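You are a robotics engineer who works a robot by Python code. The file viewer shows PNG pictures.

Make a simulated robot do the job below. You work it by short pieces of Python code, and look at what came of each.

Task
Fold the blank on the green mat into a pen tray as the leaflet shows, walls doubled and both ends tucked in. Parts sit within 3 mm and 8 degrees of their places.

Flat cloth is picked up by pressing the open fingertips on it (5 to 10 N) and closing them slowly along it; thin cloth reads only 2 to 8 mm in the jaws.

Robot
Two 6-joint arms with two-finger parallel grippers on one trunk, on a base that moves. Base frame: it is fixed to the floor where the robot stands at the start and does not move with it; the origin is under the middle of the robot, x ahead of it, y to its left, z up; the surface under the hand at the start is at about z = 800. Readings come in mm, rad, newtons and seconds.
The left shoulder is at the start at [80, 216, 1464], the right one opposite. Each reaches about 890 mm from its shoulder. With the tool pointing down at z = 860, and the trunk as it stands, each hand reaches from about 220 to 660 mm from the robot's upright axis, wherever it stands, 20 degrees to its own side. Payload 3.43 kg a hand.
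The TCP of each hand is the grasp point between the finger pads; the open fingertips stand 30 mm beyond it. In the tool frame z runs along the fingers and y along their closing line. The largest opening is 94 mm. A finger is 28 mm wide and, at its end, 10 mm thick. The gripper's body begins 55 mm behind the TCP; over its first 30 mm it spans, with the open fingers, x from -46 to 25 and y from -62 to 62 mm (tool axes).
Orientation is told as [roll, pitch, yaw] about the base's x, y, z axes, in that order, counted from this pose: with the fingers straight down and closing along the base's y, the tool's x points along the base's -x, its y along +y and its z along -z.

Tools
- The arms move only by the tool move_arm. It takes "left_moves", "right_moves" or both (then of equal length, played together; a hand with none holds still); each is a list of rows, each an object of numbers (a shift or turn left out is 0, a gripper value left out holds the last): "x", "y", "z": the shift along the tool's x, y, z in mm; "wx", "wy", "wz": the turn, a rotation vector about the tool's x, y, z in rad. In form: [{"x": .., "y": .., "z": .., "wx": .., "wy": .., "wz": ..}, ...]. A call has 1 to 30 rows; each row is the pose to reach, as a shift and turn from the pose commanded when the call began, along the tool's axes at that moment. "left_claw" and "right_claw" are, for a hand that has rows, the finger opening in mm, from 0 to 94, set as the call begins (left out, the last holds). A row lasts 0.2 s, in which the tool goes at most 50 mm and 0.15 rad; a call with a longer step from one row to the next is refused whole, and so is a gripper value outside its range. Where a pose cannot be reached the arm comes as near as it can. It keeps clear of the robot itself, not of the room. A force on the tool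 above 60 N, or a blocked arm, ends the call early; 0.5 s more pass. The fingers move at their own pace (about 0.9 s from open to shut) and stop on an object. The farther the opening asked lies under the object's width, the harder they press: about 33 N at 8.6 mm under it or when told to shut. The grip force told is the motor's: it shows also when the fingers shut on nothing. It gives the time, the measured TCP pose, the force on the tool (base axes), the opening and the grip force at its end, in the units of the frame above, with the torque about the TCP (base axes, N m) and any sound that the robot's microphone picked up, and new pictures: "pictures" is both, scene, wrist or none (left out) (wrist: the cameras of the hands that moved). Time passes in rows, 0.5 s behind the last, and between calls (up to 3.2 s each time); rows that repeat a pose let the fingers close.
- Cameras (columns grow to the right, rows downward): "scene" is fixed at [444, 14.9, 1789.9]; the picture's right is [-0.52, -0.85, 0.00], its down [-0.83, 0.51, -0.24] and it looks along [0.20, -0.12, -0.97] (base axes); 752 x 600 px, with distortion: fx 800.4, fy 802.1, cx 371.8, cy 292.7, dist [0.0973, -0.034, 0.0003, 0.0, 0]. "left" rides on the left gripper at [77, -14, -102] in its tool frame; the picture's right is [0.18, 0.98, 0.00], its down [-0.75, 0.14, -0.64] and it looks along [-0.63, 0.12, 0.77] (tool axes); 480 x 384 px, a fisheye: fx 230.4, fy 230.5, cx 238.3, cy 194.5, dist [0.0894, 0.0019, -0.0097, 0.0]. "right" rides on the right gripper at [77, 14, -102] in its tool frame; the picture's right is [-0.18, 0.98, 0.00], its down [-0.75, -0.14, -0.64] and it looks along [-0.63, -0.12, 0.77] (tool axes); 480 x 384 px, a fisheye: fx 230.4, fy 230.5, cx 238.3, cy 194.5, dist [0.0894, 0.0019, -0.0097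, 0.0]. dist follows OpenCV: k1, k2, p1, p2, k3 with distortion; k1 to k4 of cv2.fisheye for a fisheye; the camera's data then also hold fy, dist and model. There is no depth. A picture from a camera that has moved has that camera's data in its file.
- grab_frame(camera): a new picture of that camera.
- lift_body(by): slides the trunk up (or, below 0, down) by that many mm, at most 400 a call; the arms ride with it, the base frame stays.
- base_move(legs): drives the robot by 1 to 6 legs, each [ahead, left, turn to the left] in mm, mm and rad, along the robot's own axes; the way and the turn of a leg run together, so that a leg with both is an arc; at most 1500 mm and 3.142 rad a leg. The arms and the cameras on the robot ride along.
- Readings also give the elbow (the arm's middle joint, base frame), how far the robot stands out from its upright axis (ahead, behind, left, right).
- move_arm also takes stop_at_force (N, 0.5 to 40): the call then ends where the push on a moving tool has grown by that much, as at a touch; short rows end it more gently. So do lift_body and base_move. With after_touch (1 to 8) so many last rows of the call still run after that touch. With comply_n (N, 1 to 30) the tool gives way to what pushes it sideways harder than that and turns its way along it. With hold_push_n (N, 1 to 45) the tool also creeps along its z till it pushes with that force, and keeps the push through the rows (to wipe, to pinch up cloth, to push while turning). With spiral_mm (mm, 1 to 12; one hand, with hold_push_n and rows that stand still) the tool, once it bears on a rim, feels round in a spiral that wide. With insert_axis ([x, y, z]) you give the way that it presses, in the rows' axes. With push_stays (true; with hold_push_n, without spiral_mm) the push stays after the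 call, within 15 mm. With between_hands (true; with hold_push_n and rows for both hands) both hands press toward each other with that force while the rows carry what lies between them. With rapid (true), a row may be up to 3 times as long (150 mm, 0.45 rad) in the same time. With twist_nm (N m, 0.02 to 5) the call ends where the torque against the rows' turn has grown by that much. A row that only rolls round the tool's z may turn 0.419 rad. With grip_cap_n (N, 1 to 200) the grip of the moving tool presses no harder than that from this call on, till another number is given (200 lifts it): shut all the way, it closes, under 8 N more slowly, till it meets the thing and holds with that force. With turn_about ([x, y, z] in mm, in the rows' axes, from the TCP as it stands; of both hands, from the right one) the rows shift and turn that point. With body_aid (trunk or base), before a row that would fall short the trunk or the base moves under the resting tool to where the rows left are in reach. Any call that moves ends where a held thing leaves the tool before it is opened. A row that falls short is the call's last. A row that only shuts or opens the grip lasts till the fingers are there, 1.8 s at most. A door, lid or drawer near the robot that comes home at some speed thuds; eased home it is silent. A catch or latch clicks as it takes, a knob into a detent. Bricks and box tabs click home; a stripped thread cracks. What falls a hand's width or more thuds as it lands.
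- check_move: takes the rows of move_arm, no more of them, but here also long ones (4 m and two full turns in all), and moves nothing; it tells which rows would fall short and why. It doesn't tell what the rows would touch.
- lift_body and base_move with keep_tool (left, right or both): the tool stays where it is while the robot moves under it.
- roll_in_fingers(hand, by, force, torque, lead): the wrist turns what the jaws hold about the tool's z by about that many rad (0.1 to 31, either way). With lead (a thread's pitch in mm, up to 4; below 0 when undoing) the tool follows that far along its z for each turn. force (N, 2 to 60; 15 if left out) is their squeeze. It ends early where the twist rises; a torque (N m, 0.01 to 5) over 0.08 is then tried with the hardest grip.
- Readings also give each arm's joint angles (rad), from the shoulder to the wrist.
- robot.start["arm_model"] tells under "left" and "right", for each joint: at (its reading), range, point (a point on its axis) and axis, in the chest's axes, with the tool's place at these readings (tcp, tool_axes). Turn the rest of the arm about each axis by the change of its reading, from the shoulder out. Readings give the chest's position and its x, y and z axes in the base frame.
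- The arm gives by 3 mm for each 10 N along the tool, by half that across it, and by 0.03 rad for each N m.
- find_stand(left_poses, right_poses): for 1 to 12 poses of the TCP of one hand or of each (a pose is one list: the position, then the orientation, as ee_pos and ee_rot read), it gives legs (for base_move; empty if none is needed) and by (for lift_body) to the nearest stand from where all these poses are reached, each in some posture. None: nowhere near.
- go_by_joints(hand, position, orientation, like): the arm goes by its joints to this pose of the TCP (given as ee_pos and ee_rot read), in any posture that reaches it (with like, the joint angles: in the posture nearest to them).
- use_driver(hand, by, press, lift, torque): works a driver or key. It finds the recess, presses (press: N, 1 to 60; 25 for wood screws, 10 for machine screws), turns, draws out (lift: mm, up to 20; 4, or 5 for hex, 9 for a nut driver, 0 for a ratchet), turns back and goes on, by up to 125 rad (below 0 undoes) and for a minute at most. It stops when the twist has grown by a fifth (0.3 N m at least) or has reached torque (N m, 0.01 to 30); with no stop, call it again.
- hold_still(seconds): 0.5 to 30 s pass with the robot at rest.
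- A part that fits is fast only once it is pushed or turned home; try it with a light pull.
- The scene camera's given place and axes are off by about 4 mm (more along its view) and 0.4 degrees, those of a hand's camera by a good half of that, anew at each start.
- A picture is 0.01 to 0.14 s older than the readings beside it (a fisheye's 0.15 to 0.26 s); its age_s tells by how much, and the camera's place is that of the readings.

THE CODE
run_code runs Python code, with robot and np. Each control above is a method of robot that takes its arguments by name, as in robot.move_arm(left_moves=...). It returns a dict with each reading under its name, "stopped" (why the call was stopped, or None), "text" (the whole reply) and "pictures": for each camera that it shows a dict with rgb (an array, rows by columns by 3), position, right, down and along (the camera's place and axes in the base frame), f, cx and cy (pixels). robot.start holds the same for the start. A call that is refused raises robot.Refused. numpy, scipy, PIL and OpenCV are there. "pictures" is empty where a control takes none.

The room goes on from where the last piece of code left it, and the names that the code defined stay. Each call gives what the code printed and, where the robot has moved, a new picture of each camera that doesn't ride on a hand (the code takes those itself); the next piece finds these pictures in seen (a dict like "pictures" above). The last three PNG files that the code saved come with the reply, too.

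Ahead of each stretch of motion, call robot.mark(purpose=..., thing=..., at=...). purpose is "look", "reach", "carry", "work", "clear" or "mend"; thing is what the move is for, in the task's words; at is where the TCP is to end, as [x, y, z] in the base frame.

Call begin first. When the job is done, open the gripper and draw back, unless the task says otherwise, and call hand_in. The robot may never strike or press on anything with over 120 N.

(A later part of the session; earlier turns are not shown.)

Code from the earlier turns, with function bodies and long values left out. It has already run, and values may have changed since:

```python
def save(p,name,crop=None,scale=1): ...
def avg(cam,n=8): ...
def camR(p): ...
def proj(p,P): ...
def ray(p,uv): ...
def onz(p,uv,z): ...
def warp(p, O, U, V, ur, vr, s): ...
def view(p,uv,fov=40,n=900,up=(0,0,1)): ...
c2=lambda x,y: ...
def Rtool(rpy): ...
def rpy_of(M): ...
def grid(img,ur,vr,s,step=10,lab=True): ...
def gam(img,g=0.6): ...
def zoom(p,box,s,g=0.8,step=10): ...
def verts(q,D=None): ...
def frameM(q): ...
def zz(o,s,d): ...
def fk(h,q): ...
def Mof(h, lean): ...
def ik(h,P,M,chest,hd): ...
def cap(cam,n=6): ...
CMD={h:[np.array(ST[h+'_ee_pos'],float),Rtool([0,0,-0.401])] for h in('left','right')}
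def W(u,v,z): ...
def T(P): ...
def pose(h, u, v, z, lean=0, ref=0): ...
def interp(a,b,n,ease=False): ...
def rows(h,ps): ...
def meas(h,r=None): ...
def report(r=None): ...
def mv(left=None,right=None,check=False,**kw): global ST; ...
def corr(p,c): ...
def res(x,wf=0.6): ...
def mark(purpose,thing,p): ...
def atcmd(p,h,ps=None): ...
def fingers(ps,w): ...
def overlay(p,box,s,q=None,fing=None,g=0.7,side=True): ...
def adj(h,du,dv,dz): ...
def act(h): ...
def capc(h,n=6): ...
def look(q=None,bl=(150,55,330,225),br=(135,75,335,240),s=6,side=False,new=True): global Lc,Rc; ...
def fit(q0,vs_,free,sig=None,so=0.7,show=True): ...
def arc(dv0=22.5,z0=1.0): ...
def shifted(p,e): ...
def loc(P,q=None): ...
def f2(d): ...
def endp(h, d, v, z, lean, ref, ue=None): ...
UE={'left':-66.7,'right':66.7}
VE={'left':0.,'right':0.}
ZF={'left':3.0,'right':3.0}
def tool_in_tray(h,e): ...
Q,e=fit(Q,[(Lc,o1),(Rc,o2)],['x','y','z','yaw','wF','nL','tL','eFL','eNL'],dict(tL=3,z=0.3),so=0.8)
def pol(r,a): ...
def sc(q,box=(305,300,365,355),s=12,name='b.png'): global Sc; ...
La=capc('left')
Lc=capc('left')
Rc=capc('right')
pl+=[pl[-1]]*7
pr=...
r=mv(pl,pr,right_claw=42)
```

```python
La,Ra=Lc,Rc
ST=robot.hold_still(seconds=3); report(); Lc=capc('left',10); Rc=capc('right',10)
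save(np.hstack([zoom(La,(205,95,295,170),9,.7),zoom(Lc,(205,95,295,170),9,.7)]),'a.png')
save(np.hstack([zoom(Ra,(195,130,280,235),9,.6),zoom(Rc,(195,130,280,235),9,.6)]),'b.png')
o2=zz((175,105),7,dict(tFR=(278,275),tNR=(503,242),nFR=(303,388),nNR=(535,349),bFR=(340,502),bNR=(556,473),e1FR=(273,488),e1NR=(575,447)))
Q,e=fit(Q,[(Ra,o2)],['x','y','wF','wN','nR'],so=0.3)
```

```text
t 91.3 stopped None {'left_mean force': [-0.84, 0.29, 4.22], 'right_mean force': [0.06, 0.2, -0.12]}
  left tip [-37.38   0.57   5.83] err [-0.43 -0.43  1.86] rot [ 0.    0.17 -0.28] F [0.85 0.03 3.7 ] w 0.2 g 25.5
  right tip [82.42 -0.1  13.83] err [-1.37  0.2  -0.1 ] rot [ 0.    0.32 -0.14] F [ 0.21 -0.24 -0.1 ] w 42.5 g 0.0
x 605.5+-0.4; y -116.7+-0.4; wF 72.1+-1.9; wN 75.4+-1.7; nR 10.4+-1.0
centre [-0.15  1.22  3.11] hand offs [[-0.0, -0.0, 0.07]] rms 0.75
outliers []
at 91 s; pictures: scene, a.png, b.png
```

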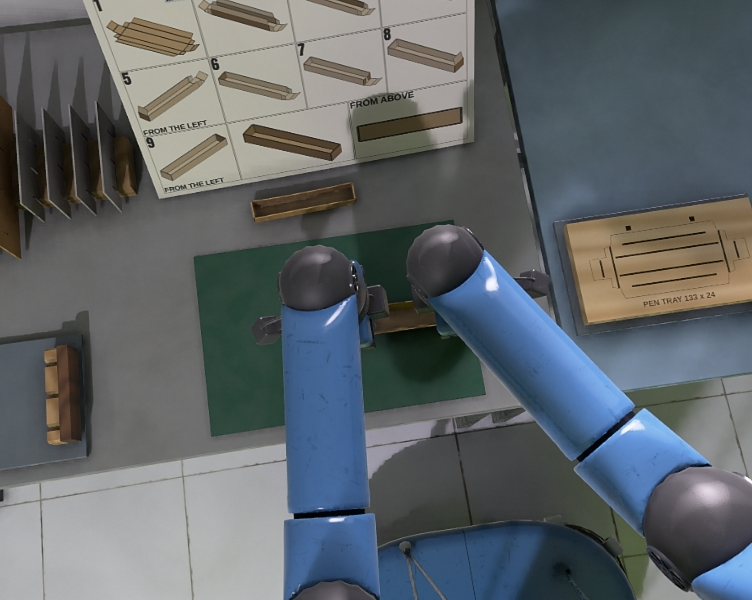

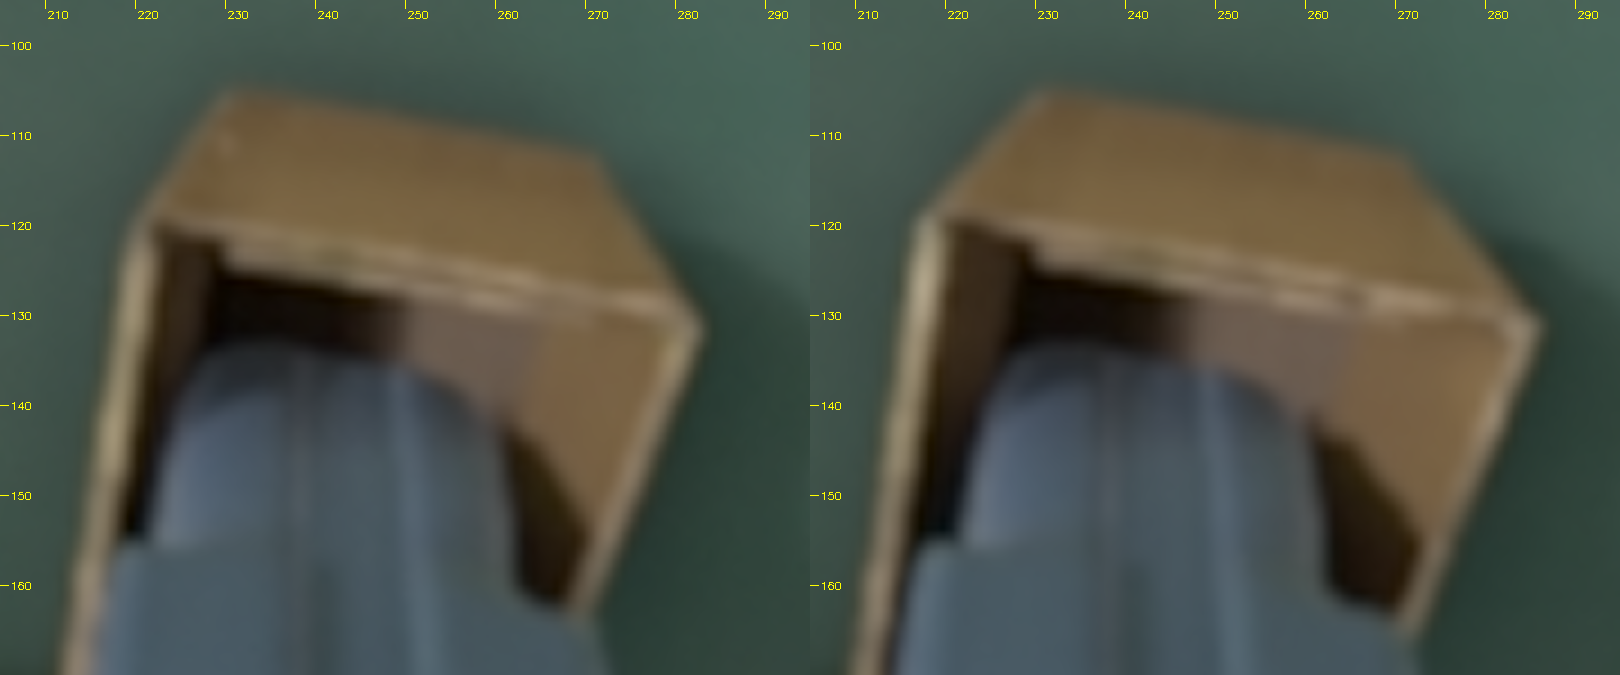

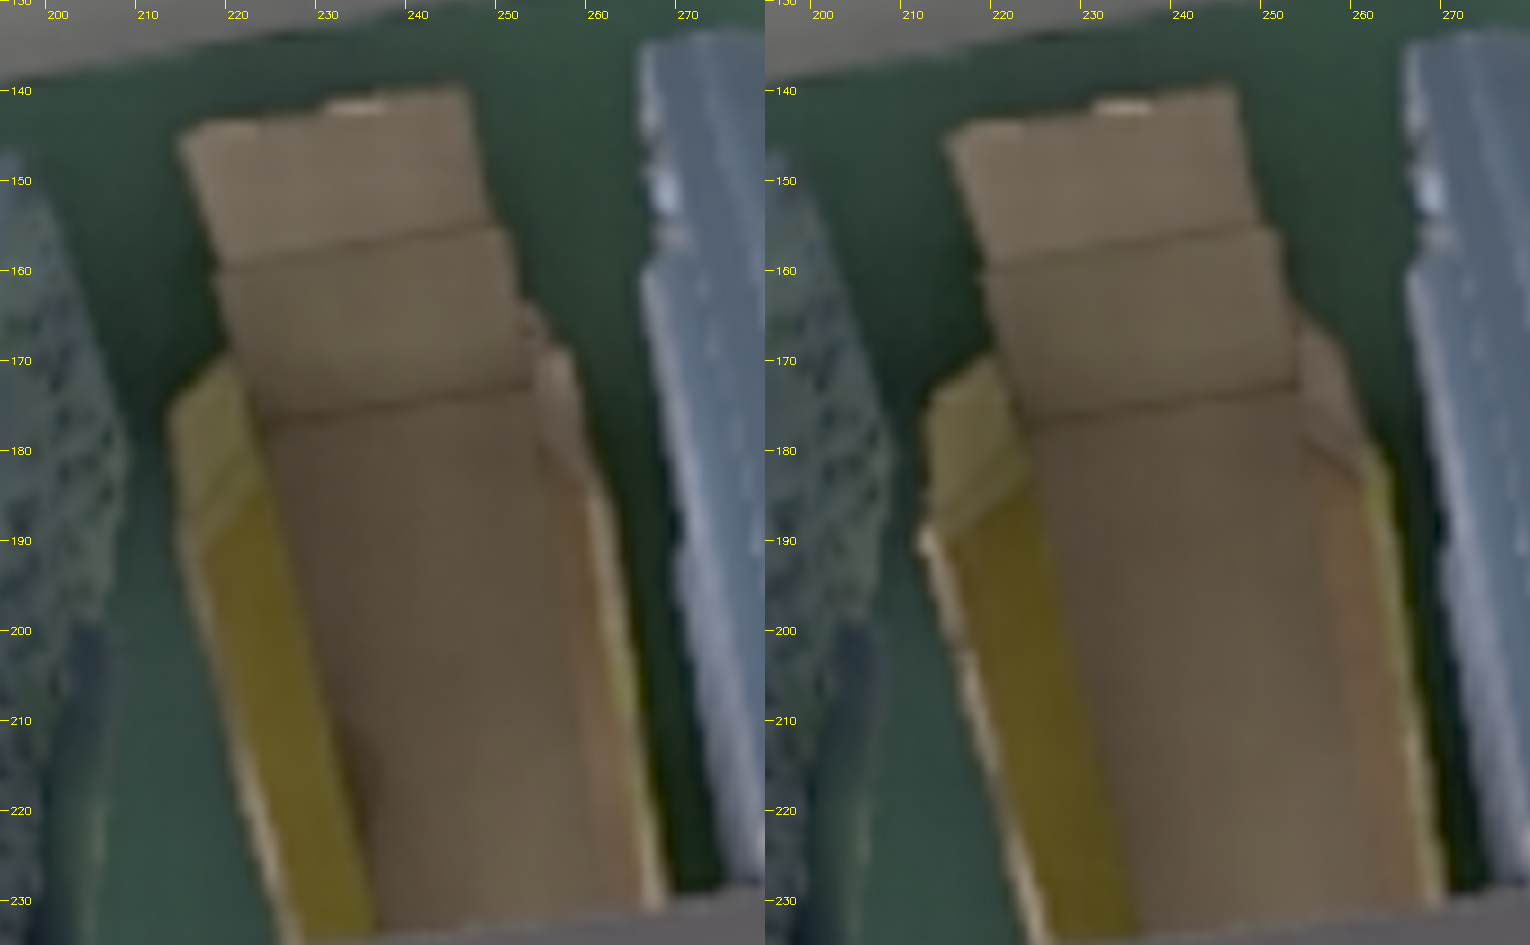

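```python
UE['left']=-68.3; VE['left']=1.3
pl=[endp('left',d,0,z,l,14) for d,z,l in((-17.5,2,11),(-17,10,11),(-15.5,18,10.5),(-13,22,10))]
mark('reach','long walls, to hold them from outside',endp('left',-9,0,-2.2,10,14))
r=mv(pl,None)
pl=[endp('left',d,0,z,10,14) for d,z in((-12,22.6),(-11,22.8),(-10,22.6),(-9.4,22),(-9,20),(-9,13),(-9,5),(-9,0),(-9,-2.2))]
r=mv(pl,None,left_claw=50)
mark('work','hold the long walls upright',pl[-1])
r=mv([pl[-1]]*3,None,left_claw=24,grip_cap_n=10)
look(None,bl=(195,95,300,235),br=(185,120,295,235),s=8)
```

```text
t 92.3 stopped None {"left joints allow a turn about the tool's z of": [1.396, -2.443]}
  left tip [-41.1    0.63  28.97] err [ 0.41 -0.67  1.24] rot [ 0.11 -0.14 -0.26] F [-0.09 -0.04 -0.3 ] w 0.2 g 25.8
  right tip [82.93  0.23 14.73] err [-0.85  0.53  0.8 ] rot [ 0.    0.32 -0.14] F [-0.31 -0.56  1.2 ] w 42.5 g 0.1
t 94.4 stopped None {"left joints allow a turn about the tool's z of": [1.396, -4.363]}
  left tip [-45.21  -0.49   5.87] err [ 0.31 -1.79  2.34] rot [-0.   -0.14 -0.28] F [ 0.36 -1.37  5.9 ] w 50.1 g 0.0
  right tip [82.49 -0.98 13.83] err [-1.3  -0.68 -0.1 ] rot [ 0.11  0.32 -0.12] F [ 0.01 -0.54  1.4 ] w 42.5 g 0.1
t 97.2 stopped None {'left_mean force': [-0.8, 0.59, 5.55], 'right_mean force': [0.03, -0.05, 0.02], "left joints allow a turn about the tool's z of": [1.396, -4.363]}
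  left tip [-45.45  -0.4    5.73] err [ 0.06 -1.7   2.2 ] rot [ 0.    0.26 -0.22] F [-0.45  0.03  5.9 ] w 24.3 g 5.4
  right tip [82.6  -0.85 13.63] err [-1.19 -0.55 -0.3 ] rot [-0.11  0.32 -0.28] F [0.21 1.06 0.6 ] w 42.5 g 0.1
cam off [ 0.63 -0.3   0.8 ] [ 0.51 -0.54 -0.1 ]
at 97 s; pictures: scene, a.png, b.png
```

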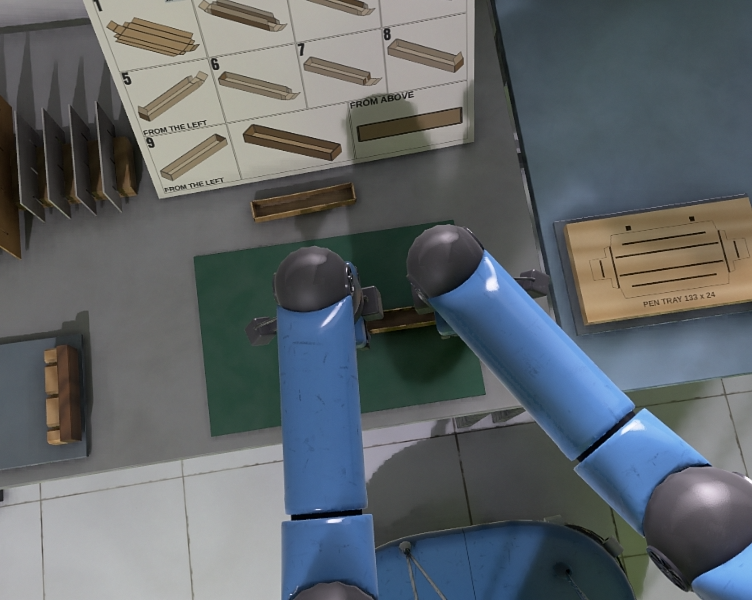

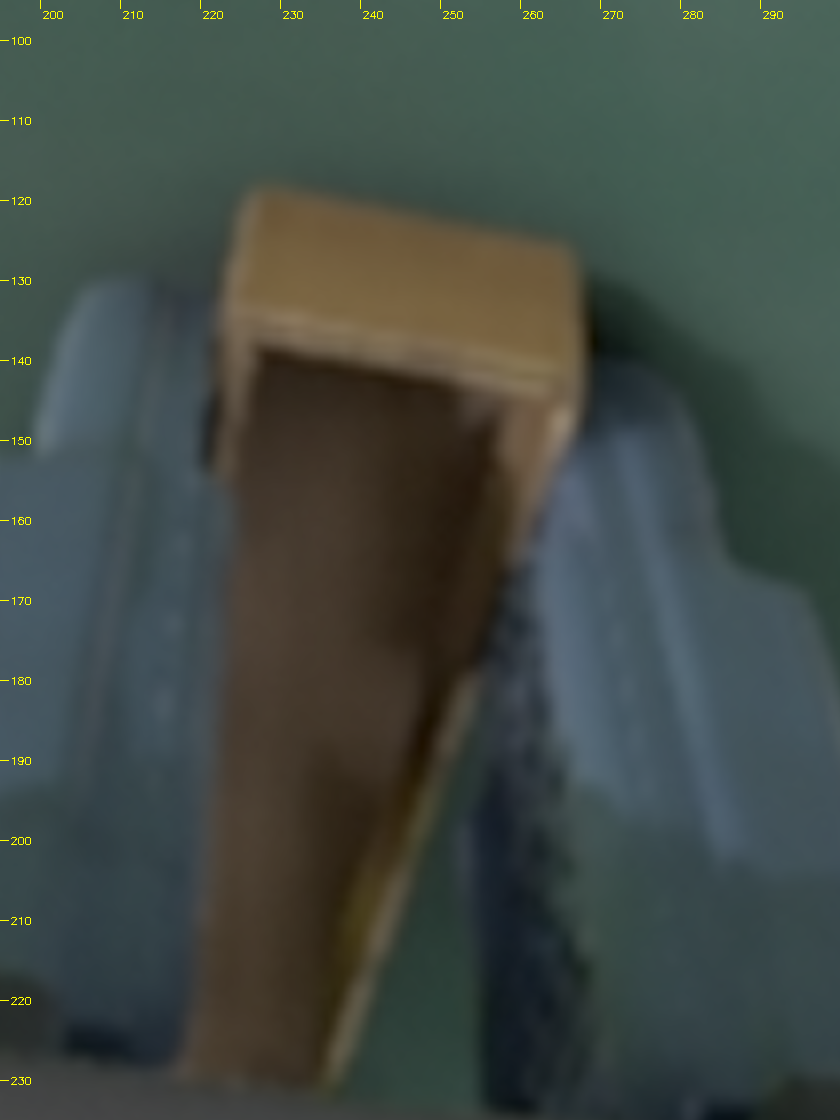

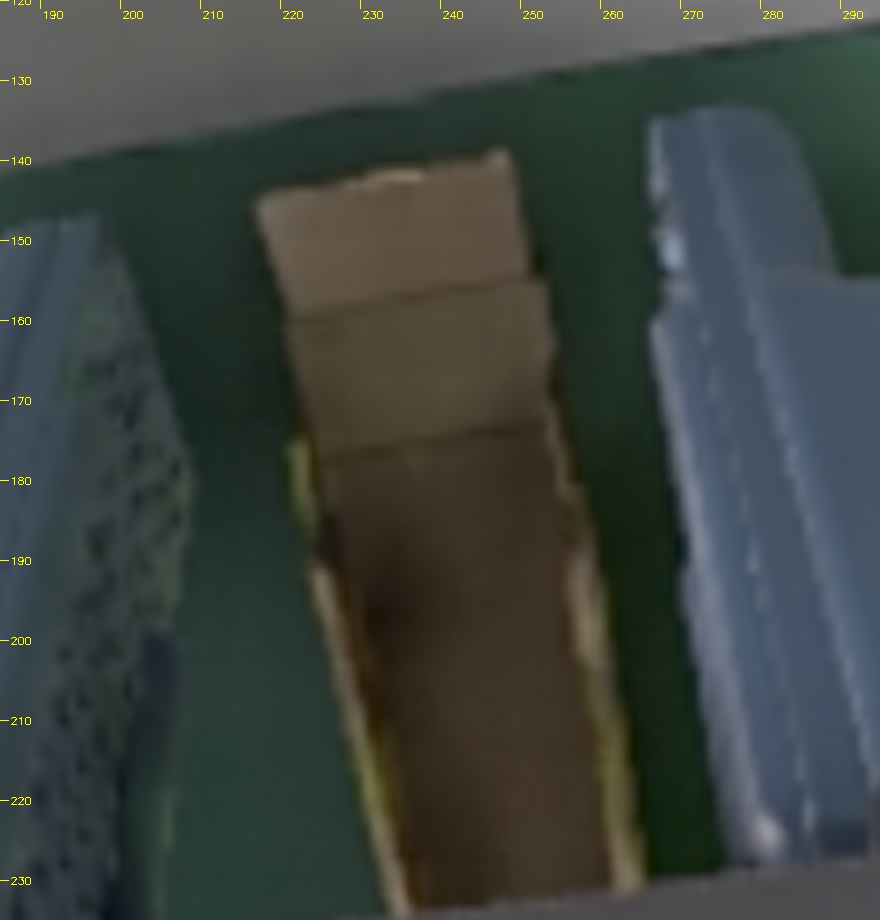

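```python
o2=zz((185,120),8,dict(tFR=(254,198),tNR=(511,152),nFR=(282,323),nNR=(547,276),mFR=(313,457),mNR=(562,424),e1FR=(297,441),e1NR=(548,400)))
o1=zz((195,95),8,dict(nNL=(228,325),nFL=(582,384)))
Q.update(wF=91,wN=91)
Q,e=fit(Q,[(Lc,o1),(Rc,o2)],['x','y','z','yaw','wF','wN','nR'],dict(nR=4,z=0.3),so=0.7)
tool_in_tray('left',e[0]); ps=tool_in_tray('right',e[1])
save(overlay(shifted(Rc,e[1]),(190,125,285,235),8,Q,fingers(ps,42.5)),'a.png'); save(overlay(shifted(Lc,e[0]),(200,105,285,235),8,Q),'b.png')
```

```text
x 605.3+-0.5; y -115.5+-0.6; z 803.0+-0.3; yaw -23.1+-0.3; wF 92.8+-1.7; wN 91.2+-1.7; nR 8.7+-1.0
centre [-1.14  0.55  3.04] hand offs [[0.35, 0.12, 0.12], [-0.35, -0.12, 0.22]] rms 0.68
outliers []
left inner corner d -36.2 v 0.7 z 5.1
left outer corner d -8.6 v 0.5 z 0.2
right inner corner d 4.1 v -0.5 z 8.7
right outer corner d 31.6 v -0.4 z 13.5
at 97 s; pictures: a.png, b.png
```

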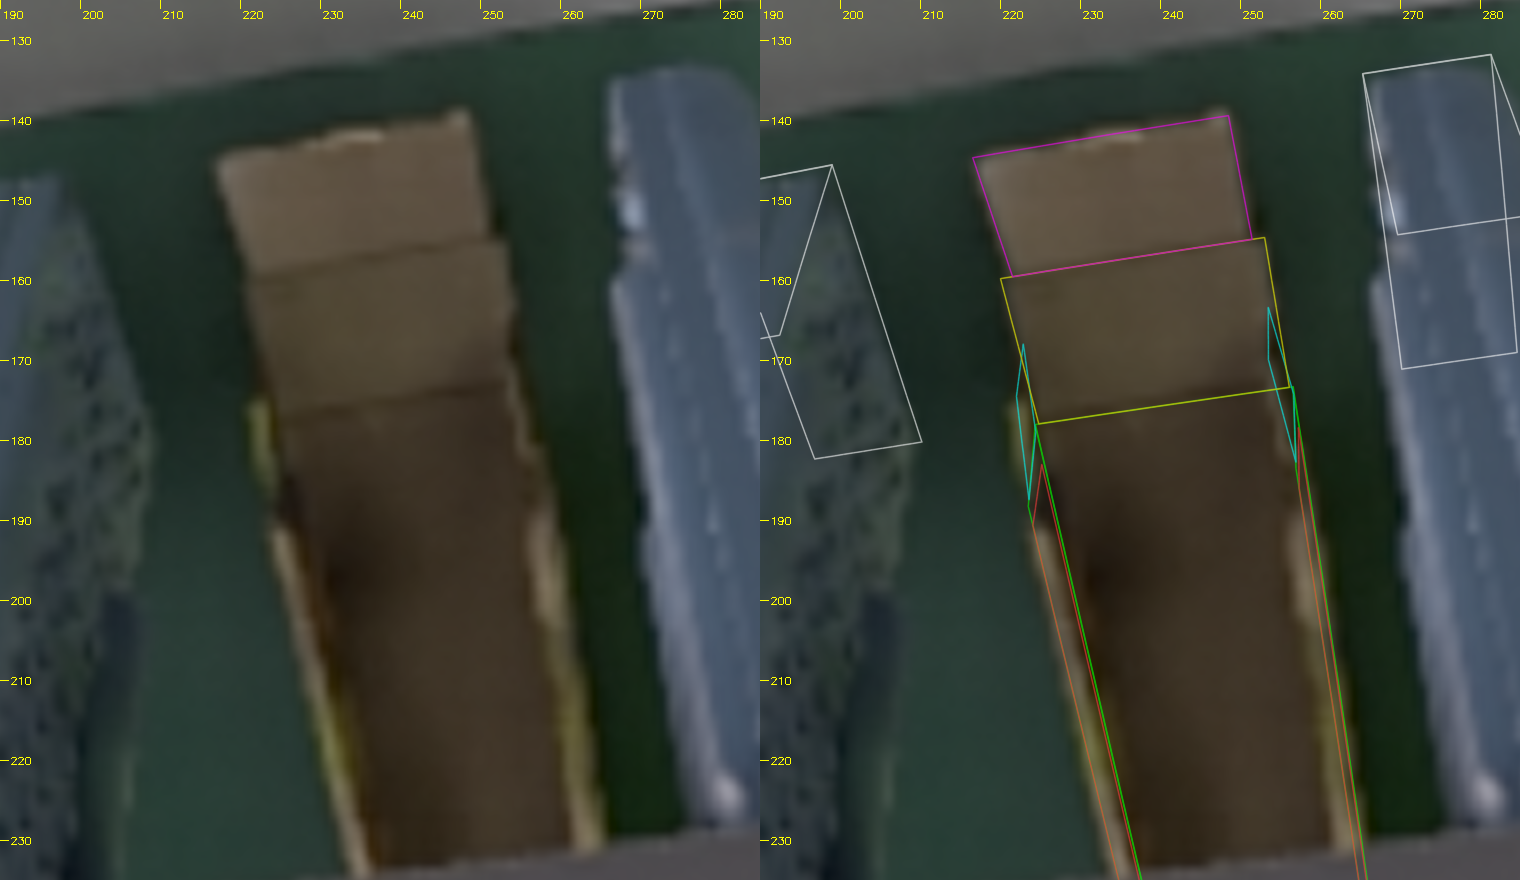

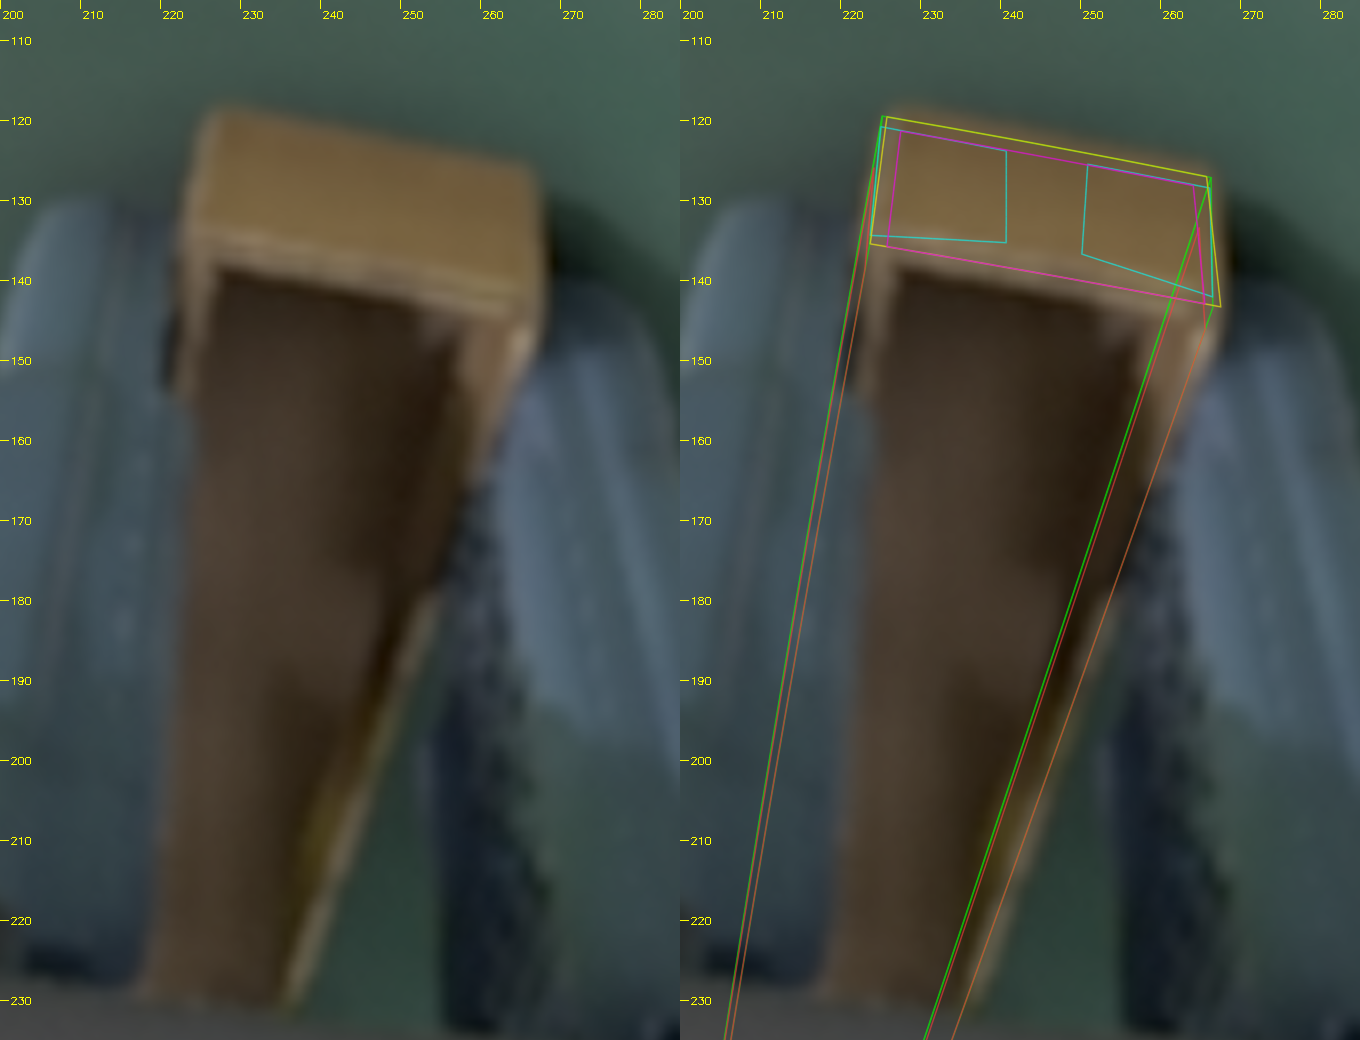

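```python
UE['right']=66.3; VE['right']=0.2
p0=endp('right',3.6,0,8.5,-10,-14)
mark('work','fold the two ears at the right end in',endp('right',-3.4,0,7.2,0,-14))
r=mv(None,[p0]*5,right_claw=0,grip_cap_n=25)
Ra=capc('right')
if ST['right_grip_width']<2 and not r['stopped']:
    pr=[endp('right',d,0,z,l,-14) for d,z,l in((3.1,8.3,-8),(2.4,8,-6),(1.5,7.6,-3.5),(0.5,7.3,-1),(-0.6,7.2,0),(-1.7,7.2,0),(-2.7,7.2,0),(-3.4,7.2,0))]
    r=mv(None,pr+[pr[-1]]*4)
Rc=capc('right'); Lc=capc('left')
save(np.hstack([zoom(Ra,(185,110,285,200),8,.7),zoom(Rc,(185,110,285,200),8,.7)]),'a.png')
```

```text
t 99.8 stopped None {'left_mean force': [0.11, 0.08, 5.65], 'right_mean force': [-0.04, -0.11, 0.12], "right joints allow a turn about the tool's z of": [4.014, -1.92]}
  left tip [-45.45  -0.4    5.73] err [ 0.06 -1.7   2.2 ] rot [ 0.    0.26 -0.22] F [-0.12 -0.48  6.  ] w 24.2 g 4.6
  right tip [82.95 -0.86 13.43] err [-0.74 -1.06 -0.5 ] rot [ 0.    0.32 -0.26] F [-0.03 -0.45 -0.3 ] w 0.0 g 0.0
t 101.7 stopped stopped in row 6 (left hand): the held thing left the tool; the commanded pose is now the measured one {"right joints allow a turn about the tool's z of": [4.014, -1.92], 'stopped in row 6 (left hand)': 'the held thing left the tool; the commanded pose is now the measured one'}
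  left tip [-45.43  -0.3    5.84] err [ 0.08 -1.6   2.31] rot [ 0.    0.15 -0.22] F [1.05 0.33 1.3 ] w 24.2 g 3.7
  right tip [79.37  0.04 10.5 ] err [ 2.47 -0.16  0.3 ] rot [ 0.    0.23 -0.09] F [-0.21 -0.52 -0.6 ] w 0.0 g 0.0
at 102 s; pictures: scene, a.png
```

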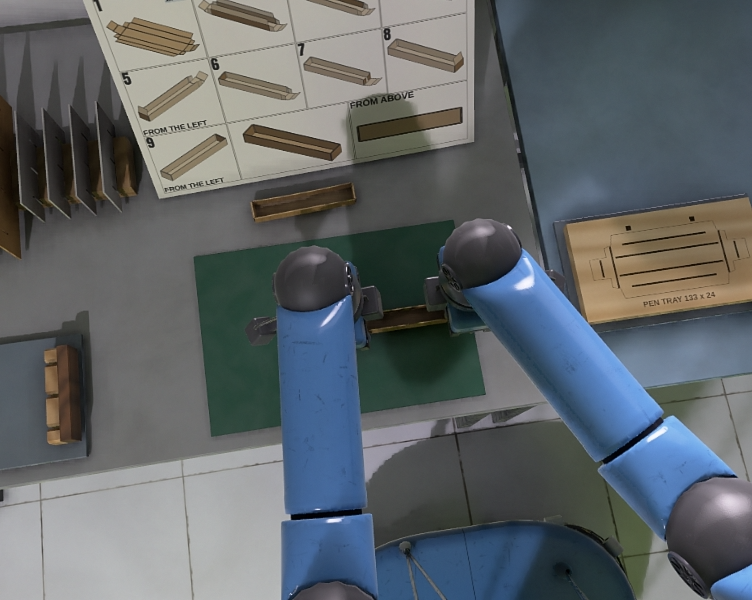

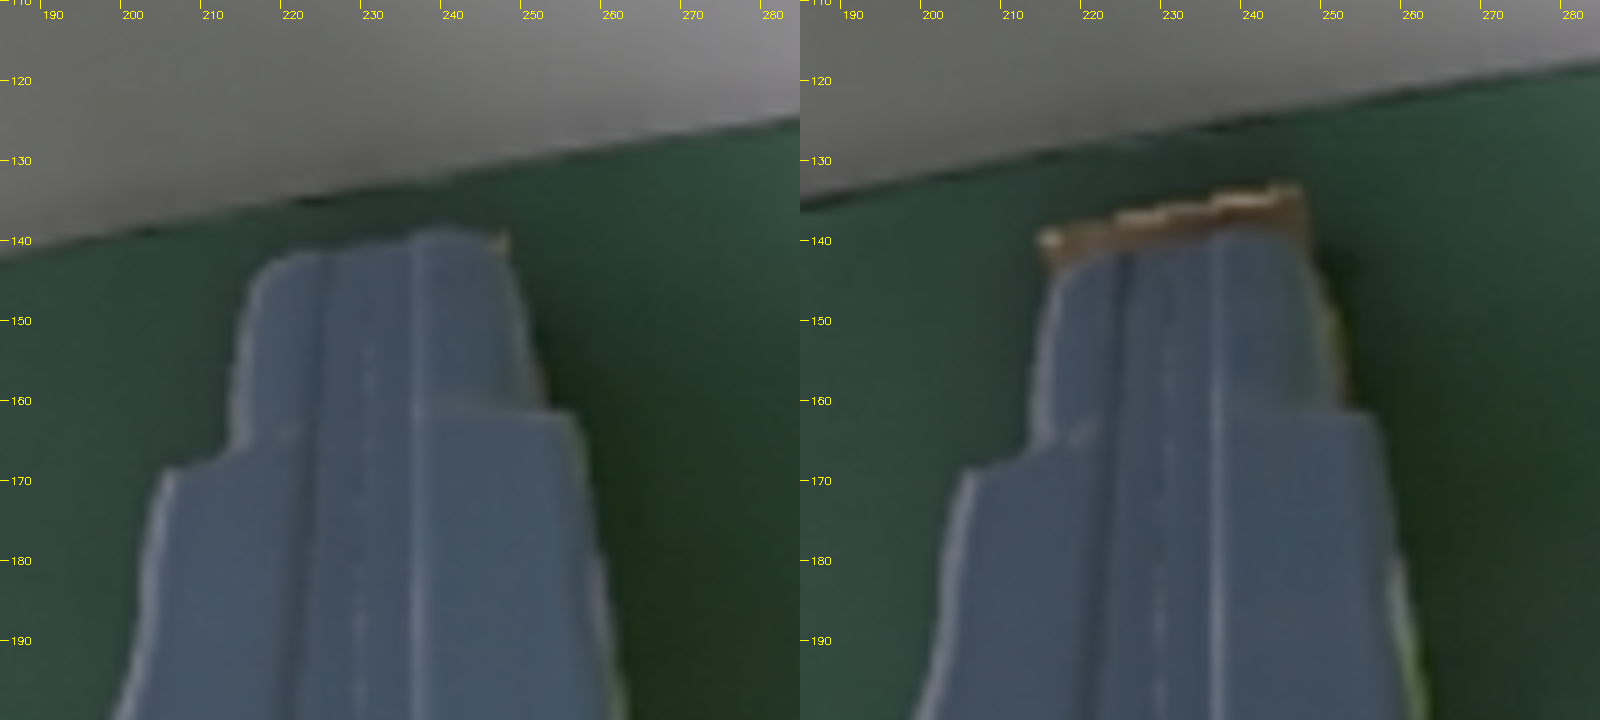

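```python
print(Rc['off'],Lc['off'])
CMD['right']=endp('right',-0.7,0,7.3,0,-14); CMD['left']=endp('left',-9,-0.7,-0.2,10,14)
Lc=atcmd(Lc,'left'); save(overlay(Lc,(200,105,285,200),8,Q),'c.png')
pr=[endp('right',d,0,7.2,0,-14) for d in(-1.6,-2.6,-3.4)]
mark('work','overbend the two ears at the right end',pr[-1])
r=mv(None,pr+[pr[-1]]*6); Ra=capc('right')
if not r['stopped']:
    pr=[endp('right',d,0,z,0,-14) for d,z in((-0.5,7.6),(2.5,9),(8,12),(17,14),(27,14),(33,11),(35,6),(35,2))]
    mark('reach','end wall at the right end',pr[-1])
    r=mv(None,pr[:3])
    if not r['stopped']: r=mv(None,pr[3:],right_claw=28)
Rc=capc('right'); save(np.hstack([zoom(Ra,(190,120,280,235),8,.7),zoom(Rc,(190,120,280,235),8,.7)]),'a.png')
```

```text
[ 1.84  0.   -0.1 ] [ 0.29 -0.11  2.75]
t 103.6 stopped None {'left_mean force': [0.04, 0.7, 0.87], 'right_mean force': [0.22, -0.5, 0.24], "right joints allow a turn about the tool's z of": [4.014, -1.92]}
  left tip [-45.56  -0.25   5.84] err [-0.05 -0.85  0.31] rot [ 0.    0.15 -0.22] F [-1.04 -0.11  1.1 ] w 24.2 g 4.6
  right tip [75.93  0.23  9.7 ] err [-0.97  0.03 -0.5 ] rot [ 0.    0.23 -0.09] F [-0.09  0.72 -0.4 ] w 0.0 g 0.1
t 104.6 stopped None {"right joints allow a turn about the tool's z of": [4.014, -1.745]}
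  left tip [-45.43  -0.3    5.84] err [ 0.08 -0.9   0.31] rot [ 0.    0.15 -0.22] F [-0.71 -0.62  1.4 ] w 24.2 g 4.8
  right tip [89.27 -0.04 14.3 ] err [ 0.97 -0.24 -0.7 ] rot [ 0.    0.23 -0.09] F [ 0.12 -0.28  0.5 ] w 0.0 g 0.0
t 106.0 stopped None {"right joints allow a turn about the tool's z of": [4.014, -1.745]}
  left tip [-45.43  -0.3    5.84] err [ 0.08 -0.9   0.31] rot [ 0.    0.15 -0.22] F [ 0.05 -0.63  0.9 ] w 24.2 g 4.7
  right tip [114.82   1.26   6.1 ] err [-0.48  1.06  1.1 ] rot [-0.11  0.23 -0.09] F [ 0.15 -0.37  0.9 ] w 27.8 g 0.2
at 106 s; pictures: scene, c.png, a.png
```

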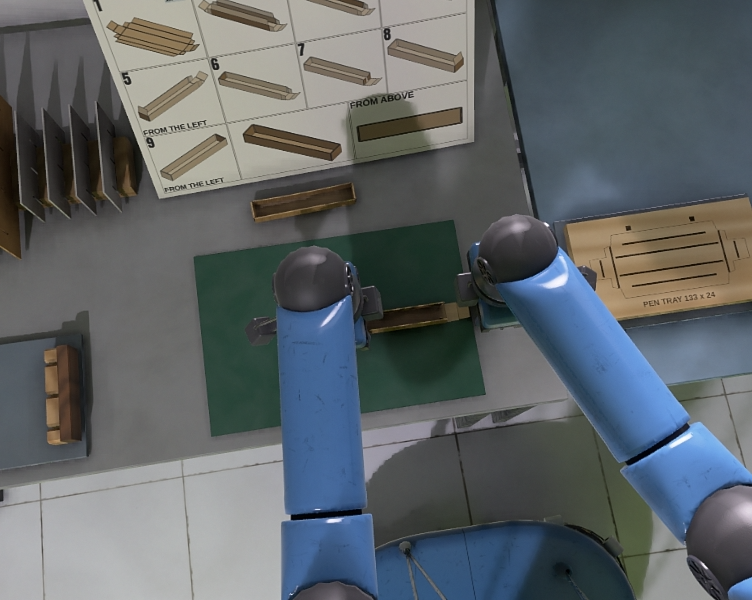

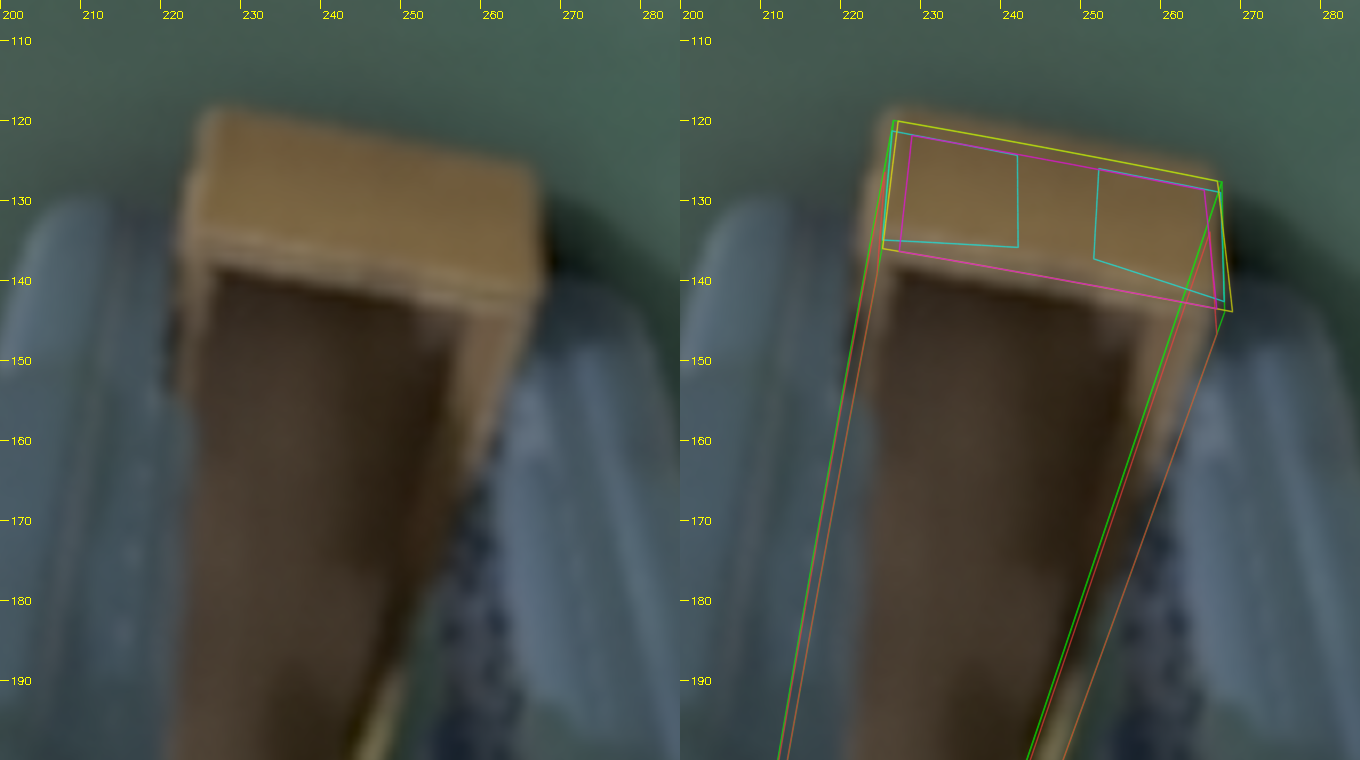

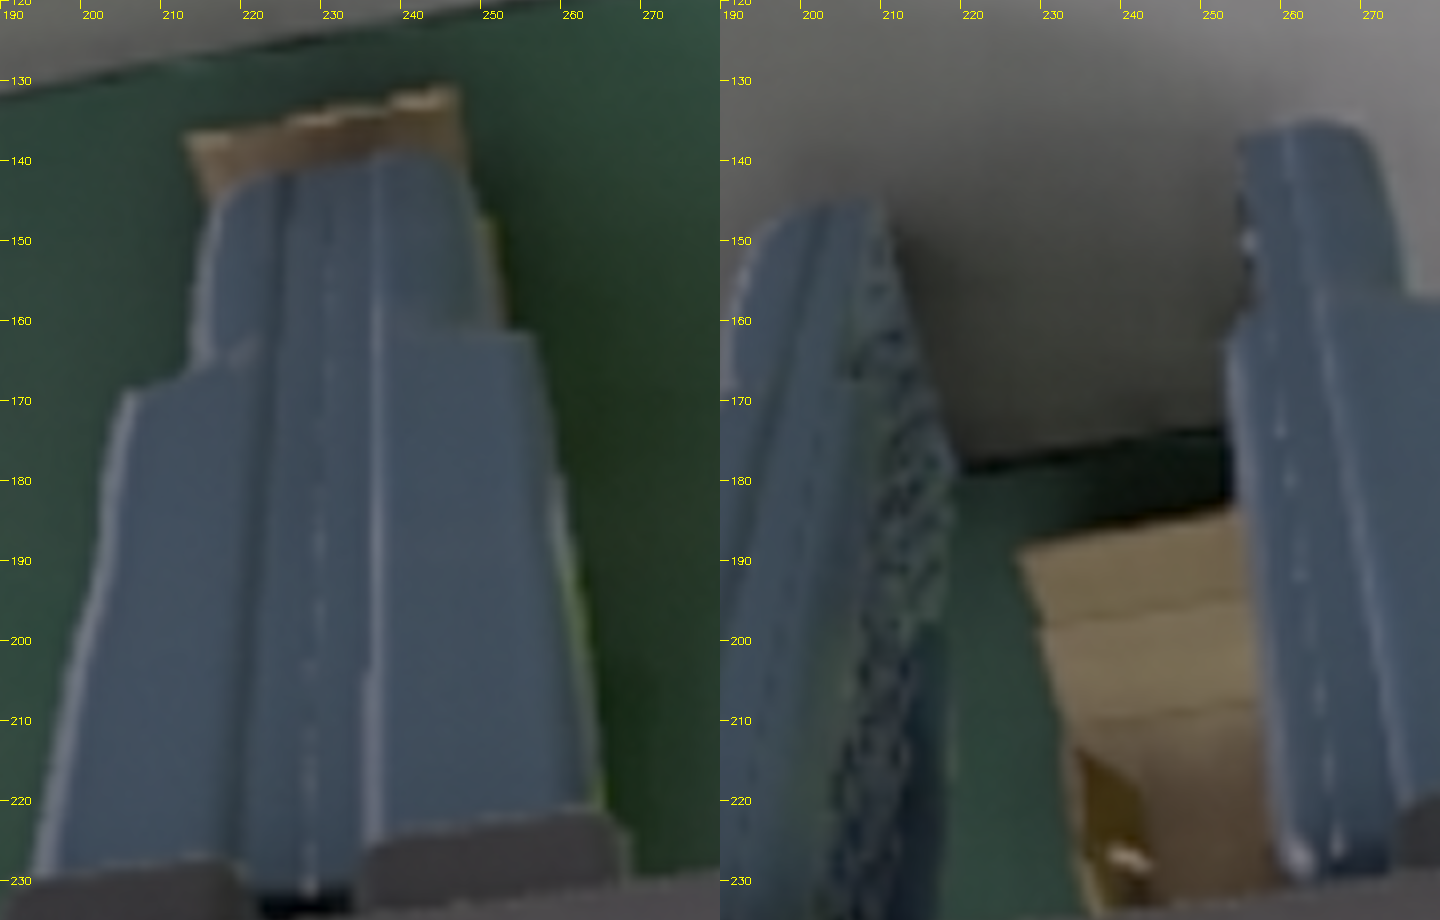

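```python
Sa=cap('scene'); Ra=Rc
ST=robot.hold_still(seconds=3); report(); Rc=capc('right'); Sc=cap('scene')
save(np.hstack([zoom(Ra,(215,170,275,235),12,.6),zoom(Rc,(215,170,275,235),12,.6)]),'a.png')
save(np.hstack([zoom(Sa,(420,290,475,335),14,.6),zoom(Sc,(420,290,475,335),14,.6)]),'b.png')
```

```text
t 109.0 stopped None {'left_mean force': [-0.04, 0.19, 0.93], 'right_mean force': [0.02, -0.09, -0.14]}
  left tip [-45.43  -0.3    5.84] err [ 0.08 -0.9   0.31] rot [ 0.    0.15 -0.22] F [-0.25  0.33  0.1 ] w 24.2 g 4.5
  right tip [115.     1.34   5.7 ] err [-0.3   1.14  0.7 ] rot [-0.11  0.23 -0.09] F [ 0.54  0.01 -0.3 ] w 27.8 g 0.0
at 109 s; pictures: scene, a.png, b.png
```

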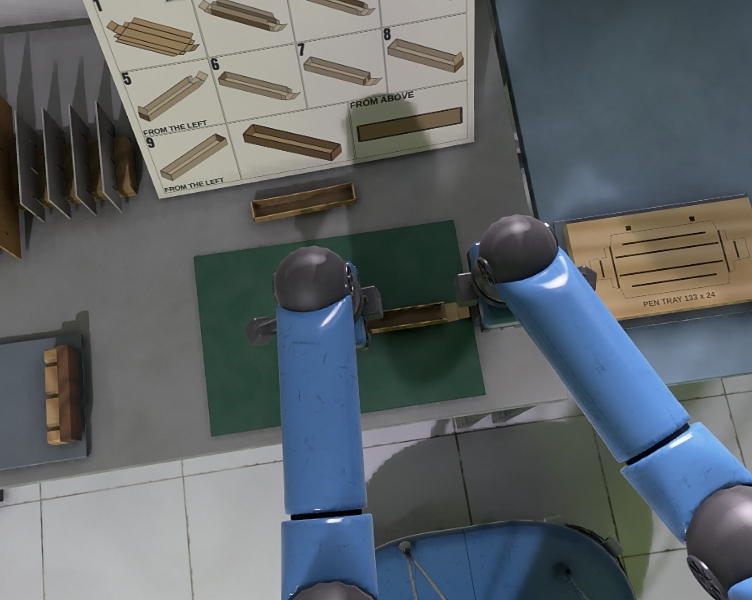

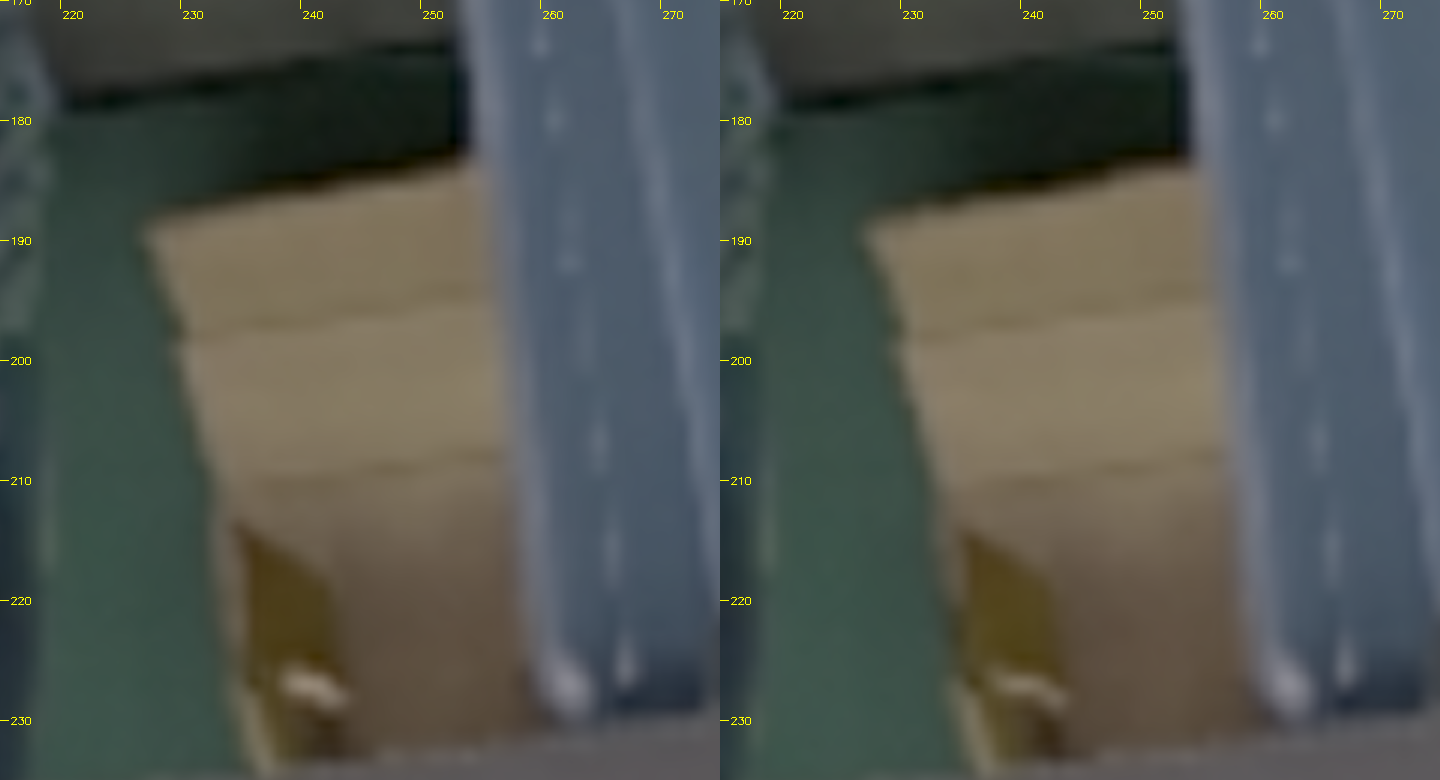

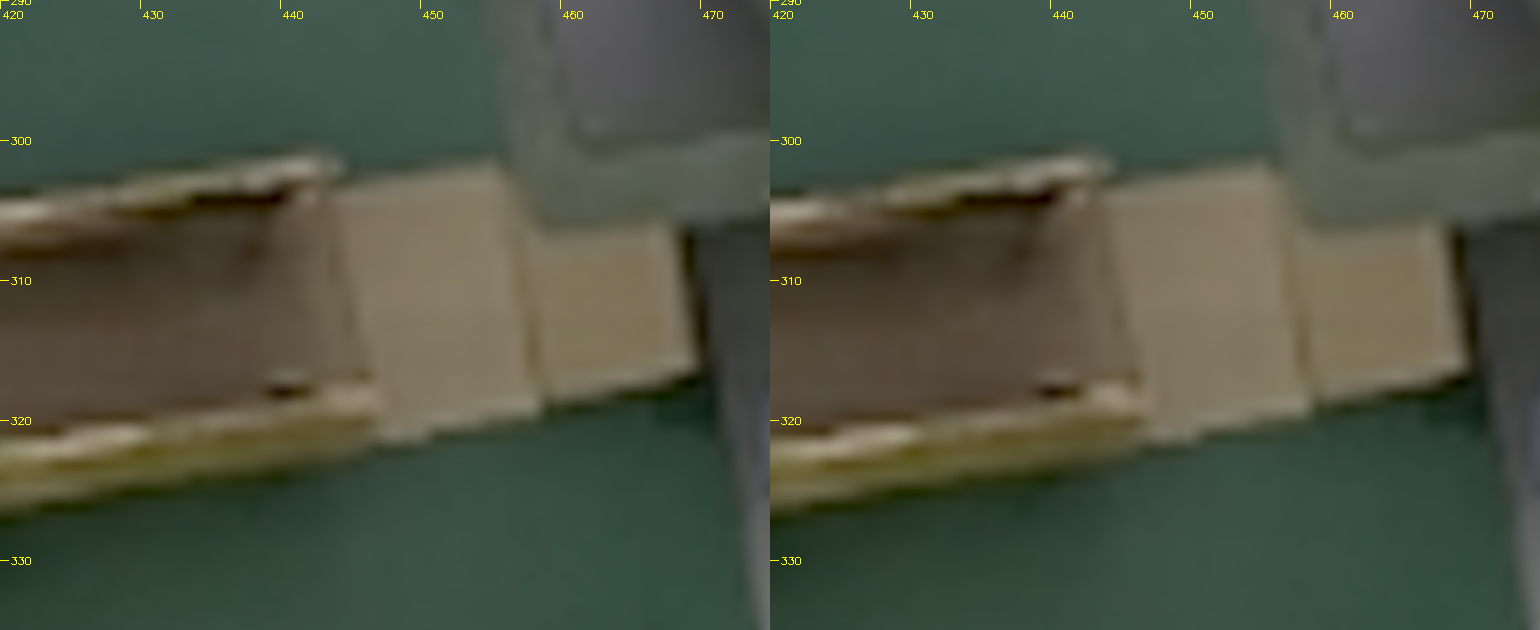

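```python
mark('mend','free the overbent right ears by easing the hold on the walls',CMD['left'])
Sa,Ra=Sc,Rc
r=mv([CMD['left']]*14,None,left_claw=28); Rc=capc('right'); Sc=cap('scene')
save(np.hstack([zoom(Ra,(215,170,275,235),12,.6),zoom(Rc,(215,170,275,235),12,.6)]),'a.png')
save(np.hstack([zoom(Sa,(420,290,475,335),14,.6),zoom(Sc,(420,290,475,335),14,.6)]),'b.png')
```

```text
t 111.9 stopped None {'left_mean force': [-0.53, 0.07, 0.98], 'right_mean force': [0.05, -0.19, -0.1], "left joints allow a turn about the tool's z of": [1.396, -4.363]}
  left tip [-45.47  -0.21   5.84] err [ 0.04 -0.81  0.31] rot [ 0.    0.15 -0.22] F [0.24 0.21 0.1 ] w 28.0 g 0.1
  right tip [115.     1.34   5.7 ] err [-0.3   1.14  0.7 ] rot [-0.11  0.23 -0.09] F [ 0.15 -0.37  0.2 ] w 27.8 g 0.0
at 112 s; pictures: scene, a.png, b.png
```

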